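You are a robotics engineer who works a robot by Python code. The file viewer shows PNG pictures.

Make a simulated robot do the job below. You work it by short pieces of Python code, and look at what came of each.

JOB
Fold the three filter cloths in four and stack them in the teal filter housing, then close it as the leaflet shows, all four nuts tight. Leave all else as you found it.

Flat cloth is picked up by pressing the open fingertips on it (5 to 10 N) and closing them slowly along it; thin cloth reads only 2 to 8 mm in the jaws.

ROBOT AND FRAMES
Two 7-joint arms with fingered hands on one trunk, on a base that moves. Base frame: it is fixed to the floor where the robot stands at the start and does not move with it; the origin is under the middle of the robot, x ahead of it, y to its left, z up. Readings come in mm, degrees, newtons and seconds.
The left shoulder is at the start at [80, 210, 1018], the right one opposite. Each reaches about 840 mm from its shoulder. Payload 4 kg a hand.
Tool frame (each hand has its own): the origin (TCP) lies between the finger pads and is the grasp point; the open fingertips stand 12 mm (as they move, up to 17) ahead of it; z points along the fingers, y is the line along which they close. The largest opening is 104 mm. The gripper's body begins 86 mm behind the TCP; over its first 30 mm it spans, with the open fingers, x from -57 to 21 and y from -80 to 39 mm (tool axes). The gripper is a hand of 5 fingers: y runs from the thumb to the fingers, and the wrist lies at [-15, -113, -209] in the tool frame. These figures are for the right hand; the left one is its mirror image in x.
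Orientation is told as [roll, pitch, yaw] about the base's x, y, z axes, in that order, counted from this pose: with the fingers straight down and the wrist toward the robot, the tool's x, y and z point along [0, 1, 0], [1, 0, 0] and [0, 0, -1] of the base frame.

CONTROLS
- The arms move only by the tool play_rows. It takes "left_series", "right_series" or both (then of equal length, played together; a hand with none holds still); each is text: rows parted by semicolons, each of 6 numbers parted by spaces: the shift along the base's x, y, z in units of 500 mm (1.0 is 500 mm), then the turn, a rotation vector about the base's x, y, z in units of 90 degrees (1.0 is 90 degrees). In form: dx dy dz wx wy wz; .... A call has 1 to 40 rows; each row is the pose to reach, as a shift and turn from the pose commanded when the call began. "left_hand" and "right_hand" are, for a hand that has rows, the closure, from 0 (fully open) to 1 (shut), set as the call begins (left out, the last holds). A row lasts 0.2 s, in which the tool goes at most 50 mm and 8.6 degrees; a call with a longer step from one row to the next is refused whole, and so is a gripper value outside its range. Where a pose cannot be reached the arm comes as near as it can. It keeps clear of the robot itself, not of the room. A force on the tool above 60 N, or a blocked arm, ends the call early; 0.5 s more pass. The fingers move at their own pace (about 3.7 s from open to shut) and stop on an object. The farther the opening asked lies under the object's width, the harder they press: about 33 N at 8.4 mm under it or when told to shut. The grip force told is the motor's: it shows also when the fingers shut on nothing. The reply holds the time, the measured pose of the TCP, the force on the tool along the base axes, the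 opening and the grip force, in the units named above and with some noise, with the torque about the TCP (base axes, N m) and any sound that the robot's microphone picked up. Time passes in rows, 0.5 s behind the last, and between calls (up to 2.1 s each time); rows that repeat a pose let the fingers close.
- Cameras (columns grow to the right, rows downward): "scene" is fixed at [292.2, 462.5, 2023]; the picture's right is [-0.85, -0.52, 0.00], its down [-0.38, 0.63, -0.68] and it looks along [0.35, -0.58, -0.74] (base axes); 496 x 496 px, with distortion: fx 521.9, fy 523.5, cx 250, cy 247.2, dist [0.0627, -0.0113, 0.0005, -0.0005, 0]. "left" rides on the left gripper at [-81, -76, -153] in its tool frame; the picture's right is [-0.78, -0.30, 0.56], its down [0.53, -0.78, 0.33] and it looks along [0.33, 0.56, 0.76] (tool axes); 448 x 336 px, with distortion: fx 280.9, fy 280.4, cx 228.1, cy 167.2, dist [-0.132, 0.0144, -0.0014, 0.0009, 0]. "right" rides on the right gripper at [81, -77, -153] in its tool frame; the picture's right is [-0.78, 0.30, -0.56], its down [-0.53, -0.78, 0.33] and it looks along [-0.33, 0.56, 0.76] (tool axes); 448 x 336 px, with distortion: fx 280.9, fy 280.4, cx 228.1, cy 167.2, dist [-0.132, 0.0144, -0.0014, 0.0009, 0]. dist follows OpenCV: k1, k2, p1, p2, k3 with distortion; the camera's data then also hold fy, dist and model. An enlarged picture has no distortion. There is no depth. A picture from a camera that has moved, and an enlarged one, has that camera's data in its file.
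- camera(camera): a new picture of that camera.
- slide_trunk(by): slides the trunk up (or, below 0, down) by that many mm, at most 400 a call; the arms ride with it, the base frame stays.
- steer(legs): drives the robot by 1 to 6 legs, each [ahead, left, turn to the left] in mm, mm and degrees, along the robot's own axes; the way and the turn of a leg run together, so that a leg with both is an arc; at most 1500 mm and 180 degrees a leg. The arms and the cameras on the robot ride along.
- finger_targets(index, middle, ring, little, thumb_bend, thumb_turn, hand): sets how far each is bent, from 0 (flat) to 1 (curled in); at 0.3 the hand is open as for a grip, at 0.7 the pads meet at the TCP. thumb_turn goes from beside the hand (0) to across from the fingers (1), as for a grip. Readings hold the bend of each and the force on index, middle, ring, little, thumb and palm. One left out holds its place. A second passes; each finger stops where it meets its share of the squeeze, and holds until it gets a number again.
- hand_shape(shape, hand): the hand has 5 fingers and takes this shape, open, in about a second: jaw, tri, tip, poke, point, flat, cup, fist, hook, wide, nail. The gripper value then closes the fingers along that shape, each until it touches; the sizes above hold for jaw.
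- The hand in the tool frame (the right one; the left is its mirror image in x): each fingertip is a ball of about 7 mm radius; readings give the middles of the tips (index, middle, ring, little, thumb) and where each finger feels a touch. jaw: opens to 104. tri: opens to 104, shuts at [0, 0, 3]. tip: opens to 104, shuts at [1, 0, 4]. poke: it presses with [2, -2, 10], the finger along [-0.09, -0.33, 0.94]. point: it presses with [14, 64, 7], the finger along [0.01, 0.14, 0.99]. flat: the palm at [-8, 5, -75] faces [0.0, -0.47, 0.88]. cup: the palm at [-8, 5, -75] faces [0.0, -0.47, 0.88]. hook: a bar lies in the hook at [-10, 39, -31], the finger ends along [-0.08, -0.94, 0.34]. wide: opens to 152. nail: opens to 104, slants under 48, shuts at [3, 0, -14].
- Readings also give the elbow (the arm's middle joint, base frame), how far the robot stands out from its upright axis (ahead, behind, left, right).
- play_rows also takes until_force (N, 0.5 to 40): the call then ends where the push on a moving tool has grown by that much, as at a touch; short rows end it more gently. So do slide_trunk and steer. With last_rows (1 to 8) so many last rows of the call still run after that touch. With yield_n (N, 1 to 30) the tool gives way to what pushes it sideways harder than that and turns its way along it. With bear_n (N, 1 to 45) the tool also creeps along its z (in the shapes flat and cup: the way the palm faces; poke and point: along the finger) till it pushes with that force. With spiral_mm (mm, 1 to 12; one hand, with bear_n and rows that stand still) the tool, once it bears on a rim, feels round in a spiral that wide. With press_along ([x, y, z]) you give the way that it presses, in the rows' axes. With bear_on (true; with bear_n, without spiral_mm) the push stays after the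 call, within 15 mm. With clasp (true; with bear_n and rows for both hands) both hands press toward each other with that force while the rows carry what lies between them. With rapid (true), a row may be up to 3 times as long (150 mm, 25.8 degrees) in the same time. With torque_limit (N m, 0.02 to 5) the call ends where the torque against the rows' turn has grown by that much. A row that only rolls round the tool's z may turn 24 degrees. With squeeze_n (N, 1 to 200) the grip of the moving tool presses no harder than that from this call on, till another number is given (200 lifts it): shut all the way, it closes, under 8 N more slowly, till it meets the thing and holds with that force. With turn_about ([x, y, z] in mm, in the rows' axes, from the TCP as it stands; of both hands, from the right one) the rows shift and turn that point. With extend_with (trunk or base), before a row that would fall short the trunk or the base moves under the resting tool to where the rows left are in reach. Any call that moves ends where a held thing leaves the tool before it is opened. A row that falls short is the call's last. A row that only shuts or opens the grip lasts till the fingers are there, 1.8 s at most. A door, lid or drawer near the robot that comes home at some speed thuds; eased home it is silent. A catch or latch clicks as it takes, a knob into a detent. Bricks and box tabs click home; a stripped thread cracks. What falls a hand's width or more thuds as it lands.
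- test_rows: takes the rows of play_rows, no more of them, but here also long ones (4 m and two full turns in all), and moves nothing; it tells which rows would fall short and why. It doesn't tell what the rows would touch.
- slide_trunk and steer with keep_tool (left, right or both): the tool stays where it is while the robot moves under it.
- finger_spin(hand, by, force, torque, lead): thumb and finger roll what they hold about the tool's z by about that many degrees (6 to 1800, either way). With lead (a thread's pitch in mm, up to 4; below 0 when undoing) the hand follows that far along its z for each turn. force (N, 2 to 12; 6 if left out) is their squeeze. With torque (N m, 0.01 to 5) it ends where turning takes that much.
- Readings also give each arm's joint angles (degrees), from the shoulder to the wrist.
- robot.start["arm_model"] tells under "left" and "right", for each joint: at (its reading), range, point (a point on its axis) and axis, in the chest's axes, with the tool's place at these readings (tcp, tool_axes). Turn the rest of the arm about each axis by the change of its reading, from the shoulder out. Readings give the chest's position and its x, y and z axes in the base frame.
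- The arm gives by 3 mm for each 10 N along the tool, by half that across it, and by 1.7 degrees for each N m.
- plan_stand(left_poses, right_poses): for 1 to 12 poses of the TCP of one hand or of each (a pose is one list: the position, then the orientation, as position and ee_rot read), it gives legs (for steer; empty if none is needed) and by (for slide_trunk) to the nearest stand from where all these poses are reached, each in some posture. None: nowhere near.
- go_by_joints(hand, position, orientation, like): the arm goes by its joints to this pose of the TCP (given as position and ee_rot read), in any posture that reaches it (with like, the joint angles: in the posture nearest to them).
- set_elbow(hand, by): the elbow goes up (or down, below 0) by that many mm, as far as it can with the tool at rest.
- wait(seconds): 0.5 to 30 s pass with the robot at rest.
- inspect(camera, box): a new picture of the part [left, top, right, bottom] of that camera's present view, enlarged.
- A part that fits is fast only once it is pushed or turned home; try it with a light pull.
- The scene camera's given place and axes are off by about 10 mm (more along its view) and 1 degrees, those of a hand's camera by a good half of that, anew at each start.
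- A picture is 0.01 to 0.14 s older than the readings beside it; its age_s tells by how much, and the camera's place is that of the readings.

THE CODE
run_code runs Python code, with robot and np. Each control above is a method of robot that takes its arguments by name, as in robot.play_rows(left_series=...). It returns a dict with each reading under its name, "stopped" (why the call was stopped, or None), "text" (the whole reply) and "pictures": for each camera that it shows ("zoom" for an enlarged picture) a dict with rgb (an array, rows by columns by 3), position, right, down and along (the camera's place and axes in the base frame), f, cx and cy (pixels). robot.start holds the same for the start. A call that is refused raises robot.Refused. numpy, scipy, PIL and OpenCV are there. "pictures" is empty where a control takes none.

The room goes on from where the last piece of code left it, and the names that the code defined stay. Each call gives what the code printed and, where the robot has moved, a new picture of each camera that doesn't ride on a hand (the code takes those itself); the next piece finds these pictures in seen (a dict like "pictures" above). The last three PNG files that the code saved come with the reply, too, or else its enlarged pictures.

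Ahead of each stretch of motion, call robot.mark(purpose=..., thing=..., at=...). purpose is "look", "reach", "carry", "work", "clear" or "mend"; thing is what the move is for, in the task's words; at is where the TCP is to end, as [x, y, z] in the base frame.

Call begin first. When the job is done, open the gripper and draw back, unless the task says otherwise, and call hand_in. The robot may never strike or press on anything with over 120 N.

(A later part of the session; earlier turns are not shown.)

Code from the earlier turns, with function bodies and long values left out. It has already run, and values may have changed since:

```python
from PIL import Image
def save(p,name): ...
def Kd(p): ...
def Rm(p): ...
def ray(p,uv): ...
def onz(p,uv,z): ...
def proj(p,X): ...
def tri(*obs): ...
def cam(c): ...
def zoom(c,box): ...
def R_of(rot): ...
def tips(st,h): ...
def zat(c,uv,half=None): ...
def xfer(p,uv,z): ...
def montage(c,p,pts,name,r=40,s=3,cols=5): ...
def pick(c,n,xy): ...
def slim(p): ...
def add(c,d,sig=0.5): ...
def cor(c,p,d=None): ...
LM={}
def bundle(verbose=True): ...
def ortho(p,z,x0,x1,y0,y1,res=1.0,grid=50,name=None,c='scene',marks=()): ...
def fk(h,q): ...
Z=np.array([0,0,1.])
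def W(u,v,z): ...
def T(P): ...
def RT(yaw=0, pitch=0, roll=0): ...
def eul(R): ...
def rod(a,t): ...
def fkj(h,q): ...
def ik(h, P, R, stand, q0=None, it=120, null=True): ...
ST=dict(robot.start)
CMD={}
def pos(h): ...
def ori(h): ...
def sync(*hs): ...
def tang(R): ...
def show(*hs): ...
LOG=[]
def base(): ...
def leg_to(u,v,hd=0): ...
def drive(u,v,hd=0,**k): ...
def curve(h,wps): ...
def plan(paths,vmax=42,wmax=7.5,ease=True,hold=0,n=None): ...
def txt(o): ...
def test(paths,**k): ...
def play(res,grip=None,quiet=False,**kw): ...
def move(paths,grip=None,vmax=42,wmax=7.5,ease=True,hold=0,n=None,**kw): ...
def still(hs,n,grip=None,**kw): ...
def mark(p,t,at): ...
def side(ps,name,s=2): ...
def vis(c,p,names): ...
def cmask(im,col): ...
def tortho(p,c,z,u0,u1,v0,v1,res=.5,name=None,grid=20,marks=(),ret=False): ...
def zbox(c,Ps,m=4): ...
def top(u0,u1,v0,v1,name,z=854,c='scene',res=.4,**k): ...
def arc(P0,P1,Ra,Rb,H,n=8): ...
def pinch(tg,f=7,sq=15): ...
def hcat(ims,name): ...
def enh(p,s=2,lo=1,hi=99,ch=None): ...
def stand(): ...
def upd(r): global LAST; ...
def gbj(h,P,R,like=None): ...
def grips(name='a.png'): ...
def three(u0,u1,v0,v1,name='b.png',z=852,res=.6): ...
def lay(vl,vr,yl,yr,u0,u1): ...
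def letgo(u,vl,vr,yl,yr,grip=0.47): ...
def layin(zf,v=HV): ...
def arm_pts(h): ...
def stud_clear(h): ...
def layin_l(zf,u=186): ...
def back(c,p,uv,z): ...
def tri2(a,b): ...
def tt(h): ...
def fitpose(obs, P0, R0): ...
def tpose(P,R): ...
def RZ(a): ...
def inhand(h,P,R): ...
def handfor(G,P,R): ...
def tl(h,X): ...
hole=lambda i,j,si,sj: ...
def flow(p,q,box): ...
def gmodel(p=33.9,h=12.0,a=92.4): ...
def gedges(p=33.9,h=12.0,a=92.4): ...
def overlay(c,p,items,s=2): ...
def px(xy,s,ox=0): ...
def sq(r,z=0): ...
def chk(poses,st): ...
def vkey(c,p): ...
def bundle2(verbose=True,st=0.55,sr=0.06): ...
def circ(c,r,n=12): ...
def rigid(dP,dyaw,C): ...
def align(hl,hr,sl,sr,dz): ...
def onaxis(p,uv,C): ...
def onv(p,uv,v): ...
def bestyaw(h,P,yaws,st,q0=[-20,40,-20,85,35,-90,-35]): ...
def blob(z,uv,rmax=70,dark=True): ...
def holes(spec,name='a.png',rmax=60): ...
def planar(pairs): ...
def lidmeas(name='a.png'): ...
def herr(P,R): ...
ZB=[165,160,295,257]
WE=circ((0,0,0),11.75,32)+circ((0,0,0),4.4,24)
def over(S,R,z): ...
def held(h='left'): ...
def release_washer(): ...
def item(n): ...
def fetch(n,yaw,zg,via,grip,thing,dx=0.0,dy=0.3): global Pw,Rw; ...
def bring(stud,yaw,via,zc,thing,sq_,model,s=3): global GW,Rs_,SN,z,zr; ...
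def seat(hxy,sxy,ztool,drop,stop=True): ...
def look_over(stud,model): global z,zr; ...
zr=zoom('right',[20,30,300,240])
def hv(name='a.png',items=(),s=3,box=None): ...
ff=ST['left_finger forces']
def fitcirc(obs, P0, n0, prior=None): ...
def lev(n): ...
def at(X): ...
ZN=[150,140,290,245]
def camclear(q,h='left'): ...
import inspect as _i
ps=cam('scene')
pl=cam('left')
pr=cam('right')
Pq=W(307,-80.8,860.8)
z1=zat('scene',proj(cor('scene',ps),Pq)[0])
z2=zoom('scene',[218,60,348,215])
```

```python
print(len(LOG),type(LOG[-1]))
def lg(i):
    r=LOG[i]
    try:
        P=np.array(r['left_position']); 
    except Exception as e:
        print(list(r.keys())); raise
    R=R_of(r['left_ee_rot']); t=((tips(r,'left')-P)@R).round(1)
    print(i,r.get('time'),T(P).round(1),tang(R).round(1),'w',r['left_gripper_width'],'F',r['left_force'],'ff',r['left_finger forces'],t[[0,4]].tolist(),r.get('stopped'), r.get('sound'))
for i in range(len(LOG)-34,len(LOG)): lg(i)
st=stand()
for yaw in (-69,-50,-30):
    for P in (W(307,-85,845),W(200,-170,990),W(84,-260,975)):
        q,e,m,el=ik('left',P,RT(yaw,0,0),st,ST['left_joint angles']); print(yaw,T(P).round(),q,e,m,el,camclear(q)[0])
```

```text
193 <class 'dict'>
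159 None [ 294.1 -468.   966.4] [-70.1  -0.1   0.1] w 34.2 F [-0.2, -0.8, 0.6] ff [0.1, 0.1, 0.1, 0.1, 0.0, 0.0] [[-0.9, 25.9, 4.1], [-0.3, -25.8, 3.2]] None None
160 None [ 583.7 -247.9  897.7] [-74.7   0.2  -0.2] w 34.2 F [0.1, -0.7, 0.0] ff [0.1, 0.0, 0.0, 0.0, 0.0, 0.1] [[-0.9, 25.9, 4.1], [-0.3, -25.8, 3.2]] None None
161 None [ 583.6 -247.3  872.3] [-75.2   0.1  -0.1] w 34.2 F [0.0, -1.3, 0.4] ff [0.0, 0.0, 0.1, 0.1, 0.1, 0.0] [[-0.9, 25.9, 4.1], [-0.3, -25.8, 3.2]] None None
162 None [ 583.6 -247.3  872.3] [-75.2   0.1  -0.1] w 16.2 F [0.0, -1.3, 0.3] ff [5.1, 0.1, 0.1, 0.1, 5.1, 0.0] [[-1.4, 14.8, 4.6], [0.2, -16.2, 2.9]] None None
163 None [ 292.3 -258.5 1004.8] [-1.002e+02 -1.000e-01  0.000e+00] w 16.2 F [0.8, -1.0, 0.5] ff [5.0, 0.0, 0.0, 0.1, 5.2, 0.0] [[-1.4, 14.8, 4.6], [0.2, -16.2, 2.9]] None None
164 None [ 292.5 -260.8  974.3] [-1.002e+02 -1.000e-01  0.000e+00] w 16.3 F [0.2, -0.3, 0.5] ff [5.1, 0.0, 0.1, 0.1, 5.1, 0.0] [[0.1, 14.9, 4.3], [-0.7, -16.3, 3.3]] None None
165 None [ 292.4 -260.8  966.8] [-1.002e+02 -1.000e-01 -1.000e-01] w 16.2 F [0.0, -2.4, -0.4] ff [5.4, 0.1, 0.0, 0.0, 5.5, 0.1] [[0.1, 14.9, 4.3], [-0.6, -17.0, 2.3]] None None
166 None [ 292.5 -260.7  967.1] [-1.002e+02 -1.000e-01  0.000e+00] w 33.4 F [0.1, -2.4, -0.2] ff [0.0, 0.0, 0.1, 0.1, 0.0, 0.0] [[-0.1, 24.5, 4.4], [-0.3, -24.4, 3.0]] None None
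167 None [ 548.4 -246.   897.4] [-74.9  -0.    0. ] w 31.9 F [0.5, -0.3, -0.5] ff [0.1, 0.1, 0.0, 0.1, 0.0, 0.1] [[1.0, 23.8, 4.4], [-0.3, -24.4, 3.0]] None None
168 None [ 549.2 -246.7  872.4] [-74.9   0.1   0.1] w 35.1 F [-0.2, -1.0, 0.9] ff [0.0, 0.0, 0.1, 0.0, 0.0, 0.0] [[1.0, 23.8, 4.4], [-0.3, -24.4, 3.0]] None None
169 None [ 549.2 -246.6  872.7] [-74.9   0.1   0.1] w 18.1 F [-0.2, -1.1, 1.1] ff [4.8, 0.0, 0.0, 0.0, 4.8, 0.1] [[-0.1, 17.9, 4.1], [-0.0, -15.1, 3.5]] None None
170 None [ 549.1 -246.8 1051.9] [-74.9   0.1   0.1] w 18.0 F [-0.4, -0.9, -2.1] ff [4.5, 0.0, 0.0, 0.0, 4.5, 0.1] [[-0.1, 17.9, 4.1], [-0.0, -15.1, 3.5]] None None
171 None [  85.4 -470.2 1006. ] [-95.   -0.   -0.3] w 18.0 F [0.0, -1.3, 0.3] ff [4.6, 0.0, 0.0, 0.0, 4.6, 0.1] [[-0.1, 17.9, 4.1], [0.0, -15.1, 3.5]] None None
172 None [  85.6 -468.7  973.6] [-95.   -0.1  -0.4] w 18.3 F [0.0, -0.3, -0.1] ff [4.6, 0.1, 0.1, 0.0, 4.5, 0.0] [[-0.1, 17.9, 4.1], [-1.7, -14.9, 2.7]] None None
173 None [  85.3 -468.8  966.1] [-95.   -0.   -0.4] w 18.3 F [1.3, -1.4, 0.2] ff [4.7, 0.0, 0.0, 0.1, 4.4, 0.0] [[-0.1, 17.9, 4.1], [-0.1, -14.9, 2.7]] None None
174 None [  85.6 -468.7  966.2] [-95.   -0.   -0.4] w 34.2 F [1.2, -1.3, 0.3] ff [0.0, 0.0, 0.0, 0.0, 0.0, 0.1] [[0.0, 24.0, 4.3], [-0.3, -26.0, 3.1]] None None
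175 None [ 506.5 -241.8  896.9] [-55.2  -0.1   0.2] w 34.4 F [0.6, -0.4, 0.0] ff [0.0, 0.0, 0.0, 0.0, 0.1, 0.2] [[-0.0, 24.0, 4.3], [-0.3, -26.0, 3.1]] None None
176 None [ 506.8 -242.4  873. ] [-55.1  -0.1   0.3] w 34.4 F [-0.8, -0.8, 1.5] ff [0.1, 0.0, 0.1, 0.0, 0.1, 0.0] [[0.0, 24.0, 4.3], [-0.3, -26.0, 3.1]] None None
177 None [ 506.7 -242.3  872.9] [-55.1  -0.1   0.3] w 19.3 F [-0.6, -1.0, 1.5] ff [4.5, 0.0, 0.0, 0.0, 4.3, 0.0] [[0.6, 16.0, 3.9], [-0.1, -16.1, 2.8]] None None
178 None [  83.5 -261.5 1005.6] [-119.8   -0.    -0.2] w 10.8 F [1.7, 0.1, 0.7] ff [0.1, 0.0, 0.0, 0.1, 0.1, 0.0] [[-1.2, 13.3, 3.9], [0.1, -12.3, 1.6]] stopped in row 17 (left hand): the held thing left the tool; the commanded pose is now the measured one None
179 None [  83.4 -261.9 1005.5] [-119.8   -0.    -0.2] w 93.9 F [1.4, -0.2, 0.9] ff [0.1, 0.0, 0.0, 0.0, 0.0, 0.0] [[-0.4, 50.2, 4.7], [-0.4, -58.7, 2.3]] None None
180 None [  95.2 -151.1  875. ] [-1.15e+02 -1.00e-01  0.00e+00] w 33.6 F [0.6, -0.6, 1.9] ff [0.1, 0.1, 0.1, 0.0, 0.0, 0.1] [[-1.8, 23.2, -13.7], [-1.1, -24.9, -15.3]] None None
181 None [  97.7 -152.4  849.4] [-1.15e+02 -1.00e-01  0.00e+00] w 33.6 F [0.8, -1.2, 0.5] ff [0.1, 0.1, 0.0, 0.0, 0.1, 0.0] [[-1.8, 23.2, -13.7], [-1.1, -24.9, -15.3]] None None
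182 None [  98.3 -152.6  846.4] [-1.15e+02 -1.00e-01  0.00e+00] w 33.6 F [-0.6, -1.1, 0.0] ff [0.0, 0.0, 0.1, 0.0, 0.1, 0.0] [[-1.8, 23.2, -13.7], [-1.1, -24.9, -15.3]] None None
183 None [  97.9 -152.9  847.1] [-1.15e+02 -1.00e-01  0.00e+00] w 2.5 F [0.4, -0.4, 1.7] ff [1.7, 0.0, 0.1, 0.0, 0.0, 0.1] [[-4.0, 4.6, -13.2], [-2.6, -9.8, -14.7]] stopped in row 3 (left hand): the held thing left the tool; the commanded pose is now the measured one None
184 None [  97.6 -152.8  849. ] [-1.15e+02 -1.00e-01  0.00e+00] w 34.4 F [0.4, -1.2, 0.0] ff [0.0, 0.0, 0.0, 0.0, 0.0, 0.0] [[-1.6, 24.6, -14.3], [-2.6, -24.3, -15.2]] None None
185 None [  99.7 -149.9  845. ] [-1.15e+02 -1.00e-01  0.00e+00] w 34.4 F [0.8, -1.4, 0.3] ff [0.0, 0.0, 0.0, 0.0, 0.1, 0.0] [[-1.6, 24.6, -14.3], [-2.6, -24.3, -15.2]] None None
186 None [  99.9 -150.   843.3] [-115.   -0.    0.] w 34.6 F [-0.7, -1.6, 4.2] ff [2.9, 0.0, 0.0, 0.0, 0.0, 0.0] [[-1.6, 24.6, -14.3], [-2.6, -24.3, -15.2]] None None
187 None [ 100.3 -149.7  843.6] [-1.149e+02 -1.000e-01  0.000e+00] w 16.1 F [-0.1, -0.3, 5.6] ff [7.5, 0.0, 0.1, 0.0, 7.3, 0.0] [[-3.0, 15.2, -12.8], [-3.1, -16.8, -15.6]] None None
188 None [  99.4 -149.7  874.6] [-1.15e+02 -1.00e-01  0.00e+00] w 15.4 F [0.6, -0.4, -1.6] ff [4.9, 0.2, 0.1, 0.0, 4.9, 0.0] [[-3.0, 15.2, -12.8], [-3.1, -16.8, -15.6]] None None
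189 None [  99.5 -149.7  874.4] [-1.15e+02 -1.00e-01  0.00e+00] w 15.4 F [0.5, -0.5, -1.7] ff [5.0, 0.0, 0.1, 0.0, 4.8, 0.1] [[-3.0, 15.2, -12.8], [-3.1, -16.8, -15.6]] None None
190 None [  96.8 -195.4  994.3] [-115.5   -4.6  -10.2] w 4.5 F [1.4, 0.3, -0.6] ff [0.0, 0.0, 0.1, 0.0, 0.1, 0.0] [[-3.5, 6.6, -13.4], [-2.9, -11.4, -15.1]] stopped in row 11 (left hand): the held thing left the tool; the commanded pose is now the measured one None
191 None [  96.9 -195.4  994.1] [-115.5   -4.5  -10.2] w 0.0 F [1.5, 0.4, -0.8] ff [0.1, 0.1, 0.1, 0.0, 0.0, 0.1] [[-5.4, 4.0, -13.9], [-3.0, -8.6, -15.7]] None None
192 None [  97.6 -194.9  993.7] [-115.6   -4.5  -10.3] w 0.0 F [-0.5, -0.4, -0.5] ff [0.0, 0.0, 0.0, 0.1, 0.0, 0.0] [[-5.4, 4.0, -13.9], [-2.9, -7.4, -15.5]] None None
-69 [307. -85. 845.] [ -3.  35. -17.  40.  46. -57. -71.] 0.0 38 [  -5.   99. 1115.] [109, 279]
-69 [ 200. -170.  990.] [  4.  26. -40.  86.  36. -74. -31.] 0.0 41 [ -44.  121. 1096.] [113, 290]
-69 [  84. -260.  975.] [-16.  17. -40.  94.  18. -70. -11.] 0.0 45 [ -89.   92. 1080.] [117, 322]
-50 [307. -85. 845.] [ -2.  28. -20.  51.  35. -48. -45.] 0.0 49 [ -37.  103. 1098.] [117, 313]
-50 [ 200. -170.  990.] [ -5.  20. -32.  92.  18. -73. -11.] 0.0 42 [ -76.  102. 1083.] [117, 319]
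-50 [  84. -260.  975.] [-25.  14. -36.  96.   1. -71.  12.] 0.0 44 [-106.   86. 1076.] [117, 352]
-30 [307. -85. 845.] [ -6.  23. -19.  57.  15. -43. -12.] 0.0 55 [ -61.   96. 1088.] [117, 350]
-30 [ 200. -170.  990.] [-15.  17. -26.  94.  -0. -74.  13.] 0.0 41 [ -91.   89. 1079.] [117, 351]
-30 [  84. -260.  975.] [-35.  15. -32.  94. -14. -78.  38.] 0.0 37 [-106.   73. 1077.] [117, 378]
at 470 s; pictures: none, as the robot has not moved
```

```python
S_=cor('scene',ps)
for xy in [(262,534),(352,455),(212,501),(305,427),(278,633),(327,679)]: print(T(onz(S_,px(xy,2),865)).round())
Rw=RT(-69.4,0,0); Pe=Pq+2*Rw[:,1]   # mid-plane of the standing washer
Pg=Pe+10*Rw[:,1]+2.5*Rw[:,0]; Pg[2]=878
sync('left'); P0,R0=CMD['left']
mark('mend','washer',Pg-Z*25)
move({'left':[(W(215,-125,960),RT(-88,-1,-3)),(Pg+Z*22,Rw),(Pg,Rw)]},grip=0.67,vmax=40,hold=1)
print(tt('left')[[0,4]].tolist())
Rv=np.column_stack([Rw[:,0],np.cross(-Rw[:,1],Rw[:,0]),-Rw[:,1]])
z=hv('a.png',[(Pq,Rv,WE,(0,255,255,110))],3,[140,130,300,250])
Image.fromarray(z['rgb']).resize((z['rgb'].shape[1]*3,z['rgb'].shape[0]*3),Image.LANCZOS).save('b.png')
```

```text
[600.  43. 865.]
[ 616. -147.  865.]
[704.  50. 865.]
[ 716. -141.  865.]
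[452. 139. 865.]
[351. 143. 865.]
left T [312.9 -90.8 877.8] ypr [-69.4  -0.1   0. ] F [-0.3, -0.9, 1.0] w 34.8 g 0.1 ff [0.1, 0.0, 0.0, 0.0, 0.1, 0.0] q [5, 38, -34, 46, 53, -58, -63] elb [   5.  126. 1124.]
[[-2.7, 24.8, -14.0], [-1.5, -25.8, -15.1]]
at 473 s; pictures: scene, a.png, b.png
```

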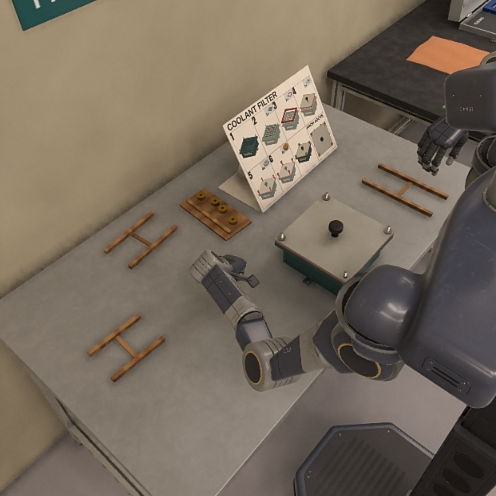

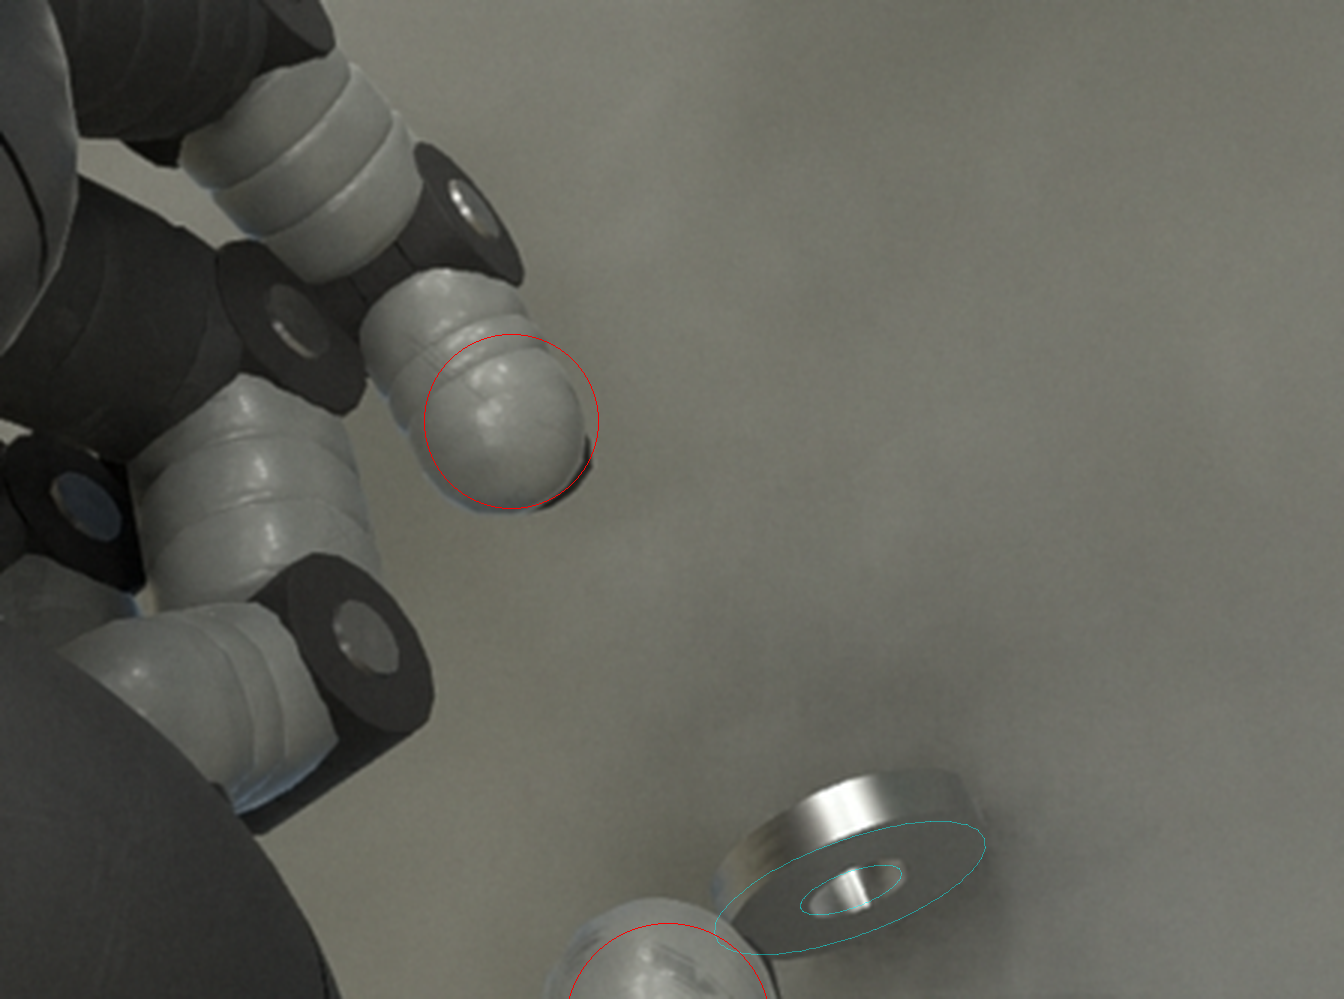

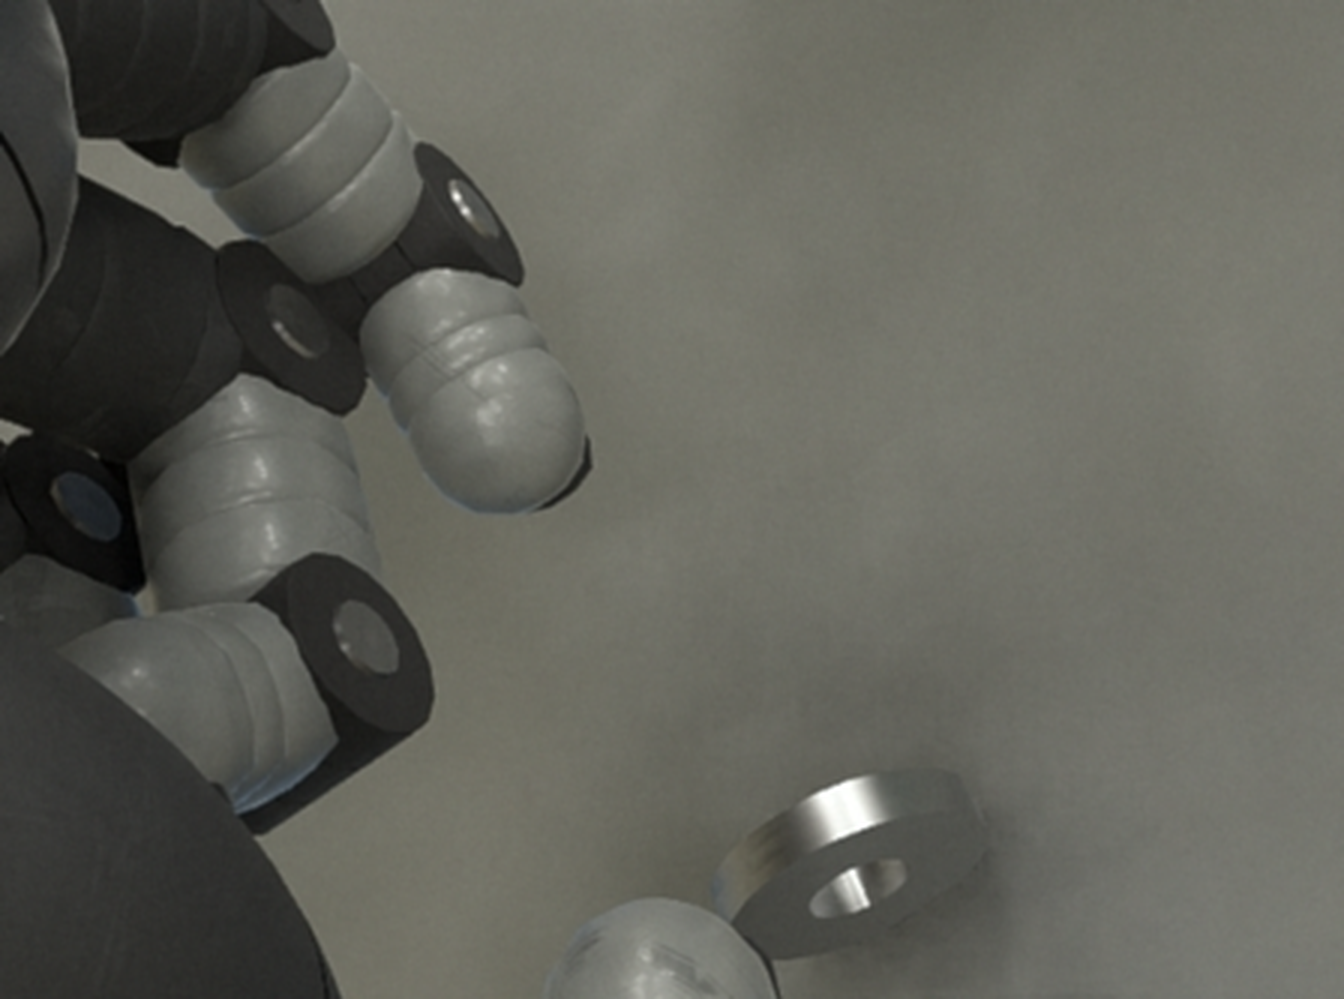

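```python
sync('left'); P0,R0=CMD['left']; y_=Rw[:,1]
A1=P0.copy(); A1[2]=858; A2=P0+4*y_; A2[2]=853; A3=P0+13*y_; A3[2]=853
mark('mend','washer',A3)
move({'left':[(A1,Rw),(A2,Rw),(A3,Rw)]},vmax=5.5,ease=False,hold=1)
print(ST['text'][-400:])
z=hv('a.png',[],3,[140,130,300,250])
pl=cam('left'); Image.fromarray(pl['rgb']).resize((896,672),Image.LANCZOS).save('b.png')
```

```text
left T [ 316.8 -102.6  853.4] ypr [-69.4  -0.1   0. ] F [1.0, -0.8, 0.0] w 34.8 g 0.1 ff [0.0, 0.0, 0.0, 0.1, 0.0, 0.0] q [0, 40, -32, 38, 56, -54, -66] elb [  14.  113. 1130.]
 70.4, -68.9, 94.9, 110.0, -109.3, -79.9]
right_elbow: [150.0, -618.0, 1264.0]
left joints allow a turn about the tool's z of: [20.0, -130.0]
trunk travel left (down, up): [-747.0, 93.0]
robot x, y, heading: [247.4, -152.2, -9.6]
stands out: [630.0, 270.0, 290.0, 600.0]
chest position: [249.8, -156.9, 1371.5]
chest axes: [[0.9861, -0.1662, -0.002], [0.1663, 0.9861, 0.0014], [0.0017, -0.0017, 1.0]]
at 475 s; pictures: scene, a.png, b.png
```

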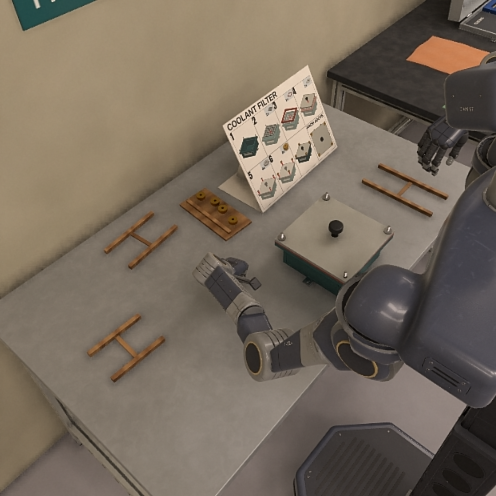

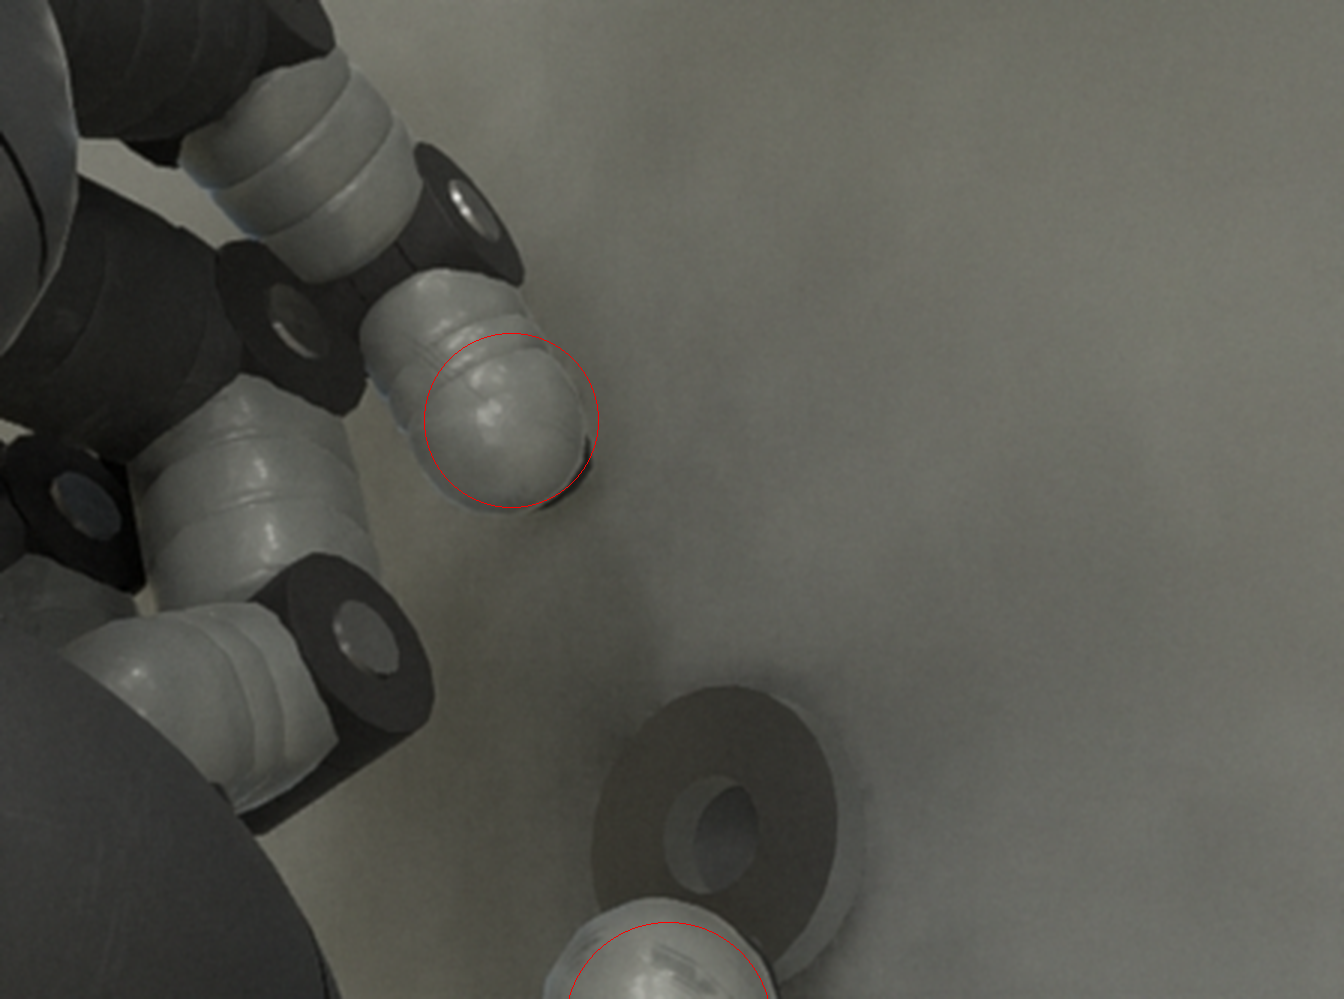

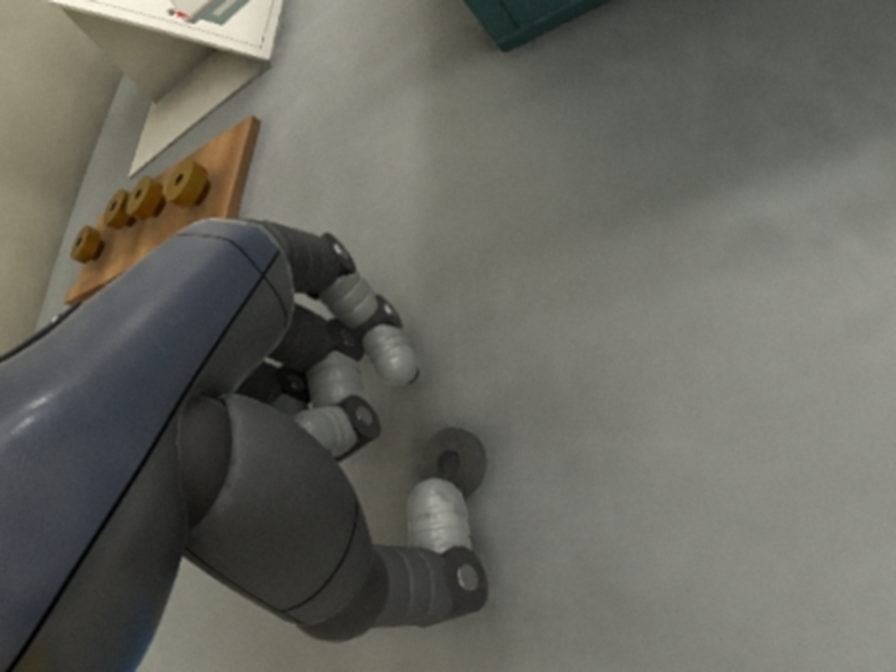

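```python
L_=cor('left',z); Pw=onz(L_,px((711,834),3),855); print(T(Pw).round(1),tl('left',Pw))
sync('left'); P0,R0=CMD['left']
Pg=Pw+2.6*Rw[:,0]+0.6*Rw[:,1]; Pg[2]=844.3
A1=Pg.copy(); A1[2]=850
mark('reach','washer',Pg)
move({'left':[(A1,Rw),(Pg,Rw)]},vmax=5,ease=False)
still(['left'],5,bear_n=4.5)
print(tt('left')[[0,4]].tolist(),ST.get('left_touch'),tl('left',Pw))
z=hv('a.png',[(Pw,RZ(0),WE,(0,255,255,110))],3,[140,140,300,260])
```

```text
[312.  -94.4 855. ] [-1.6 -9.3 -1.6]
left T [314.8 -94.2 844.2] ypr [-69.4  -0.1   0. ] F [0.0, -0.6, 0.5] w 34.8 g 0.1 ff [0.0, 0.0, 0.1, 0.1, 0.0, 0.0] q [1, 39, -32, 37, 56, -53, -69] elb [  12.  115. 1128.]
left T [315.4 -94.9 841.9] ypr [-69.4   0.2  -0. ] F [0.4, 0.4, 5.1] w 34.2 g 0.0 ff [5.0, 0.0, 0.1, 0.0, 0.2, 0.1] q [1, 39, -31, 35, 57, -52, -70] elb [  13.  113. 1129.]
[[-1.6, 23.8, -13.7], [-1.5, -25.8, -15.1]] [[-6.5, 19.8, -6.5], None, None, None, None] [ -3.   -1.6 -13.1]
at 477 s; pictures: scene, a.png
```

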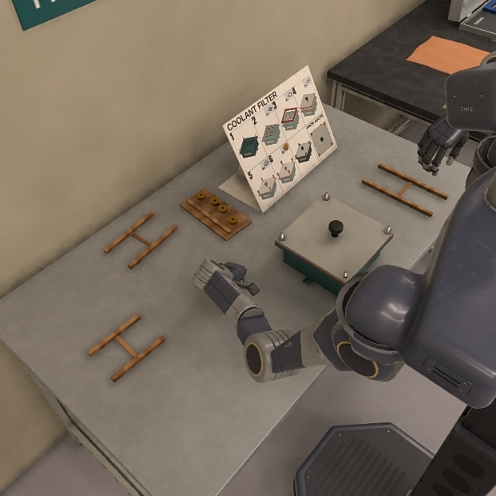

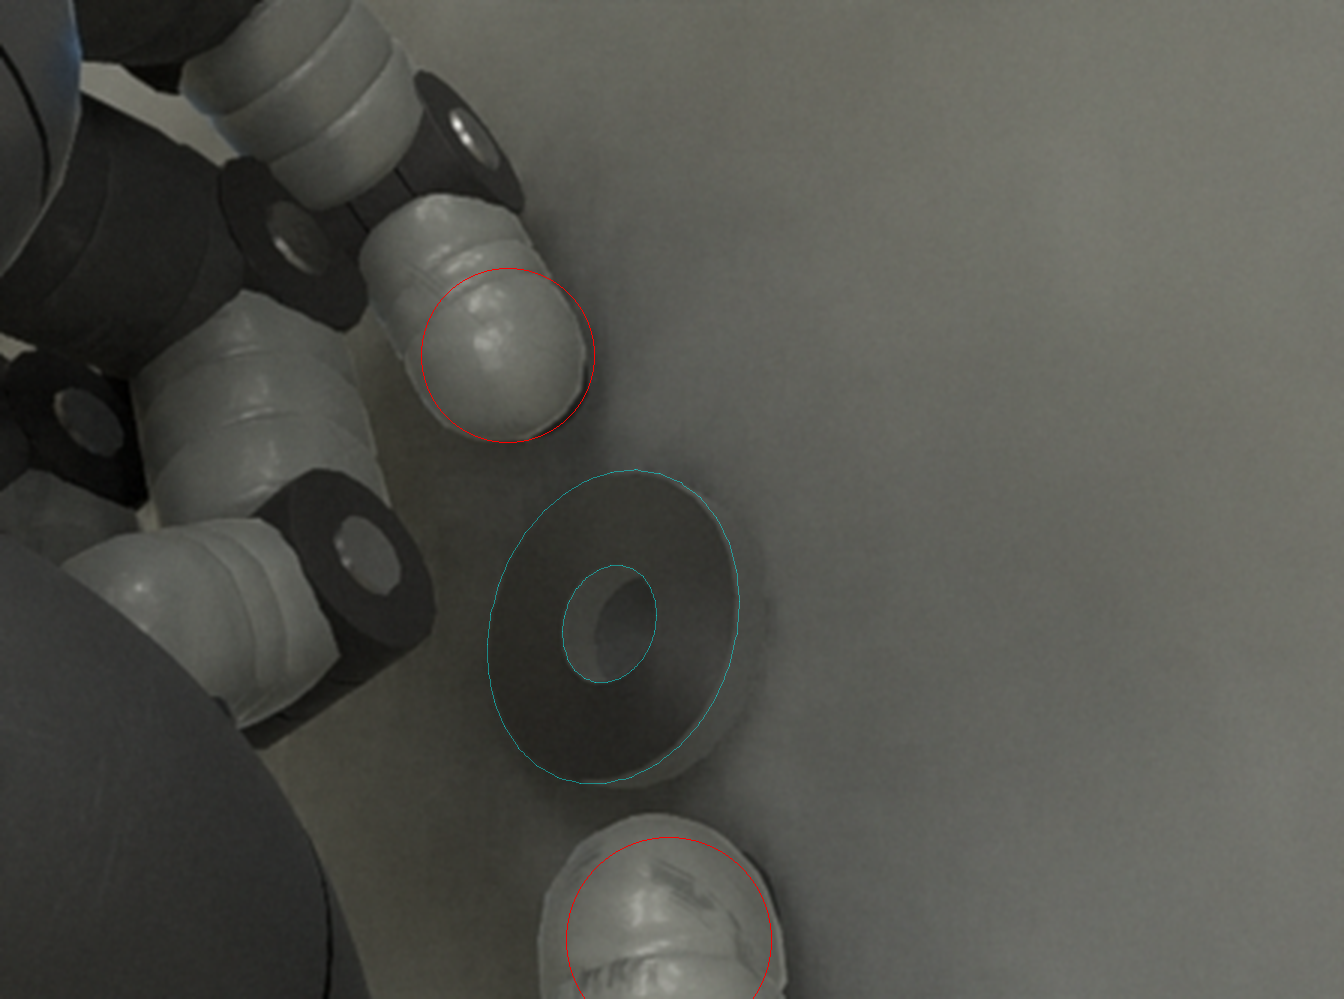

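```python
L_=cor('left',z); o,v=ray(L_,px((368,555),3)); ot=tl('left',o); vt=v@ori('left')
for xx in (6,9,12): print(xx,(ot+vt*(xx-ot[0])/vt[0]).round(1))
print(tt('left'))
Rn=RT(-69.4,3.5,-5); c_=np.array([-3,-1.0,-7.0]); C=pos('left')+ori('left')@c_
C[:2]=Pw[:2]
Pn=C-Rn@c_; sync('left'); print(T(Pn).round(1))
move({'left':[(Pn,Rn)]},n=2,hold=3,bear_n=4.5)
print(tt('left')[[0,4]].tolist(),ST.get('left_touch'),tl('left',Pw))
z=hv('a.png',[(Pw,RZ(0),WE,(0,255,255,110))],3,[140,140,300,260])
```

```text
6 [  6.    5.8 -27.7]
9 [  9.    8.5 -23.8]
12 [ 12.   11.1 -19.8]
[[ -1.6  23.8 -13.7]
 [  9.4  -3.7 -47.9]
 [ 24.6  -6.6 -55.5]
 [ 36.8  -8.7 -60.8]
 [ -1.5 -25.8 -15.1]]
[314.7 -94.9 841.7]
left T [315.1 -94.7 843.5] ypr [-69.2   3.2  -4.5] F [-0.7, -1.8, 5.5] w 34.9 g 0.1 ff [0.0, 0.1, 0.1, 0.0, 5.5, 0.1] q [0, 42, -28, 30, 63, -55, -75] elb [  22.  111. 1136.]
[[-2.4, 24.9, -13.9], [-1.5, -25.8, -15.1]] [None, None, None, None, [3.1, -26.8, -7.0]] [ -3.7  -0.7 -11.3]
at 479 s; pictures: scene, a.png
```

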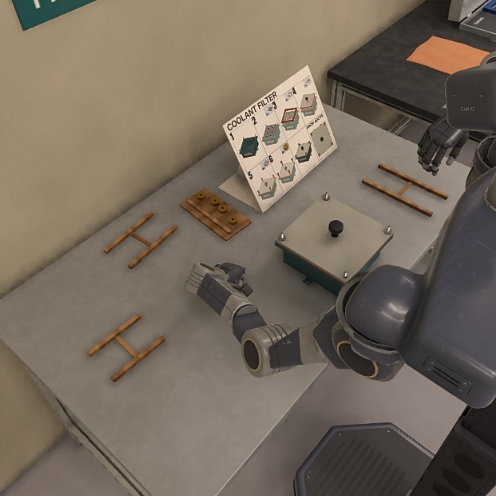

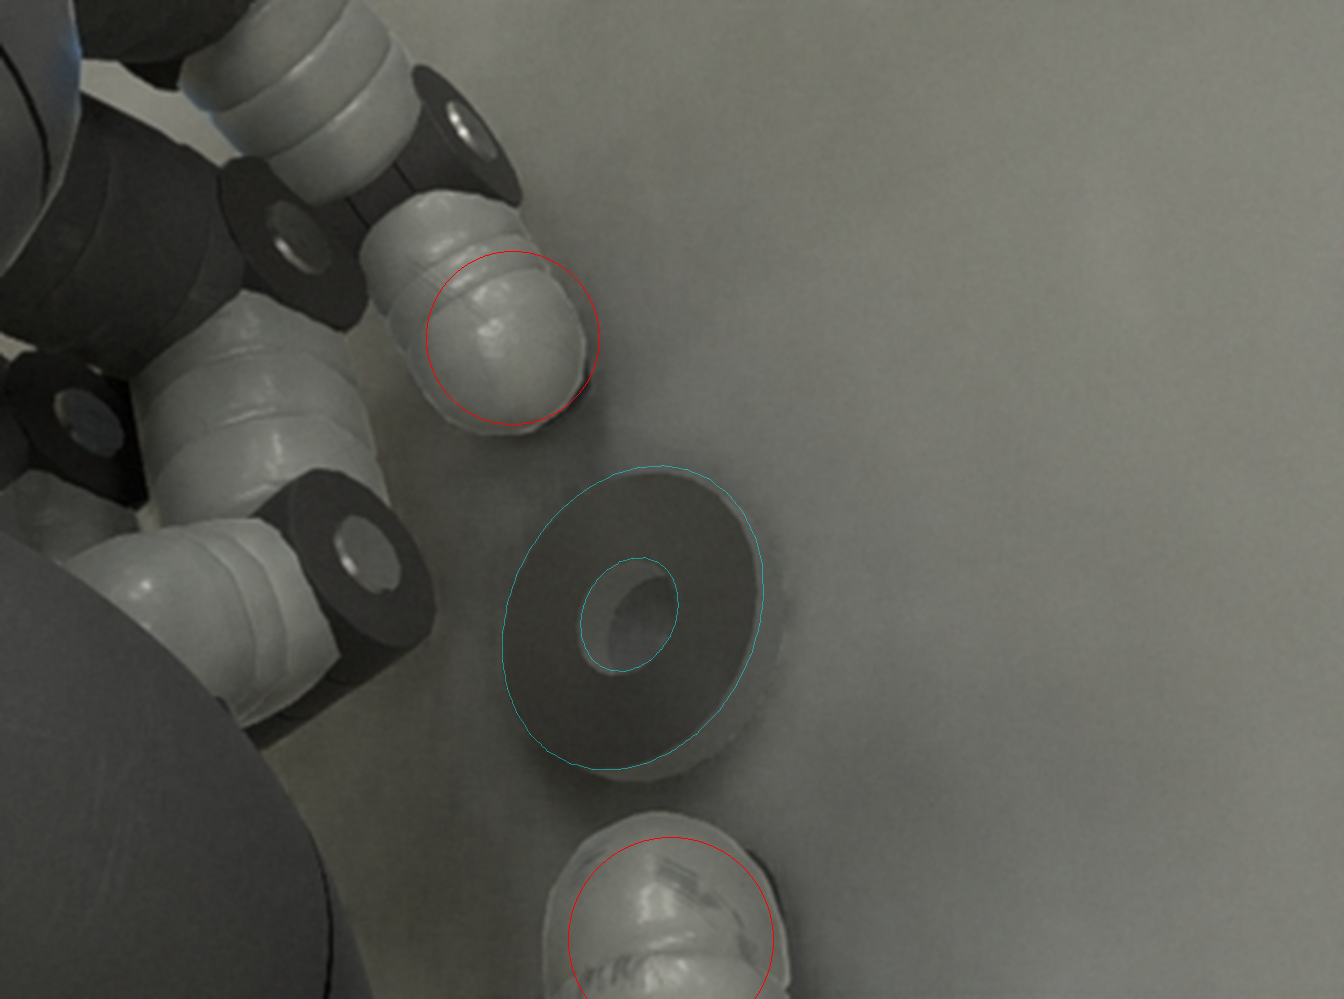

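```python
mark('carry','washer',LM['nl']-Z*25)
still(['left'],5,grip=1.0,squeeze_n=5,bear_n=4)
print(tt('left')[[0,4]].tolist(),ST.get('left_touch'),ST['stopped'])
ff=ST['left_finger forces']
if min(ff[0],ff[4])>2 and ST['left_gripper_width']>10:
    P0,R0=CMD['left']; move({'left':[(P0+Z*24,R0)]},n=3,ease=False)
    print(tt('left')[[0,4]].tolist(),ST.get('left_touch'),ST['stopped'])
z=hv('a.png',[],3,[140,140,300,260])
pr=cam('right'); q=proj(cor('right',pr),pos('left')+Z*10)[0]; print(q)
zr=zat('right',q); Image.fromarray(zr['rgb']).resize((zr['rgb'].shape[1]*3,zr['rgb'].shape[0]*3),Image.LANCZOS).save('b.png')
```

```text
Traceback (most recent call last):
  File "code187", line 1, in <module>
    mark('carry','washer',LM['nl']-Z*25)
                          ~~^^^^^^
KeyError: 'nl'
at 479 s; pictures: none, as the robot has not moved
```

```python
for k,v in LM.items(): print(k,T(v).round(1))
print(ZB,ZN)
```

```text
b_fl [534.5  63.9 852. ]
b_fr [ 527.3 -185.8  851.9]
b_nl [281.9  73.5 852. ]
b_nr [ 275.2 -175.9  852.2]
g_fl [507.6 303.5 868.4]
g_fr [498.4 118.8 868.4]
g_nl [323.2 312.3 868.4]
g_nr [314.3 127.6 868.4]
h_nl [  70.5 -247.3  940.2]
iL [ -28.9   58.  1048.7]
iR [ -23.9 -328.   983.3]
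lf_bl [ 430.2 -340.5  900. ]
lf_br [ 470.3 -793.4  856.3]
s_fl [ 292.  -259.1  975.4]
s_fr [ 293.2 -467.4  975.3]
s_nl [  83.7 -260.4  975.4]
s_nr [  84.9 -468.6  975.3]
tL [-146.9   43.3 1049.3]
tR [-139.7 -353.8  983.5]
w_fl [262.8  49.  852.4]
w_fr [ 268.9 -201.   852.1]
w_nl [ 10.4  45.1 852.6]
w_nr [  16.  -204.6  852. ]
y_fl [269.8 325.5 852.3]
y_fr [258.4  75.6 852. ]
y_nl [ 17.3 339.8 852.1]
y_nr [  6.2  89.9 851.9]
l_nl [557.2  51.9 872.6]
k_nl [  75.7 -650.4  868.5]
l_nr [ 563.  -156.3  872.6]
k_nr [  77.  -858.6  868.5]
l_fr [ 771.2 -150.4  872.5]
k_fr [ 285.3 -857.4  868.4]
l_fl [765.4  57.8 872.6]
k_fl [ 284.  -649.1  868.5]
n1 [ 499.  -279.   875.6]
w1 [ 507.8 -241.7  870.6]
n2 [ 556.9 -294.3  875.6]
w2 [ 550.  -246.3  870.6]
n3 [ 598.2 -302.8  875.6]
w3 [ 584.1 -248.1  870.6]
n4 [ 651.5 -292.2  875.6]
w4 [ 666.2 -252.6  870.6]
g_knob [410.9 215.5 881.9]
gk2 [ 187.9 -363.2  943.3]
lk [664.9 -49.6 911.1]
[165, 160, 295, 257] [150, 140, 290, 245]
at 479 s; pictures: none, as the robot has not moved
```

```python
mark('carry','washer',LM['s_nl']-Z*20)
still(['left'],5,grip=1.0,squeeze_n=5,bear_n=4)
print(tt('left')[[0,4]].tolist(),ST.get('left_touch'),ST['stopped'])
ff=ST['left_finger forces']
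if min(ff[0],ff[4])>2 and ST['left_gripper_width']>10:
    P0,R0=CMD['left']; move({'left':[(P0+Z*24,R0)]},n=3,ease=False)
    print(tt('left')[[0,4]].tolist(),ST.get('left_touch'),ST['stopped'])
z=hv('a.png',[],3,[140,140,300,260])
pr=cam('right'); q=proj(cor('right',pr),pos('left')+Z*10)[0]; print(q)
zr=zat('right',q); Image.fromarray(zr['rgb']).resize((zr['rgb'].shape[1]*3,zr['rgb'].shape[0]*3),Image.LANCZOS).save('b.png')
```

```text
left T [315.  -93.5 843.4] ypr [-69.2   3.6  -5. ] F [0.7, 0.4, 4.8] w 15.1 g 4.9 ff [8.6, 0.1, 0.0, 0.0, 9.2, 0.1] q [0, 42, -28, 29, 64, -56, -76] elb [  23.  111. 1136.]
[[-2.5, 14.0, -13.4], [-3.1, -16.6, -15.3]] [[-0.7, 10.1, -8.6], None, None, None, [0.1, -12.3, -8.0]] None
left T [314.  -93.7 864.6] ypr [-69.2   3.4  -5. ] F [0.5, -1.8, -0.3] w 14.5 g 4.9 ff [6.4, 0.0, 0.0, 0.1, 5.9, 0.1] q [2, 40, -29, 36, 61, -58, -71] elb [  17.  118. 1132.]
[[-2.5, 14.0, -13.4], [-3.1, -16.6, -15.3]] [[-0.1, 9.8, -8.0], None, None, None, [-1.3, -12.6, -6.2]] None
[269.09364171 103.64688579]
at 482 s; pictures: scene, a.png, b.png
```

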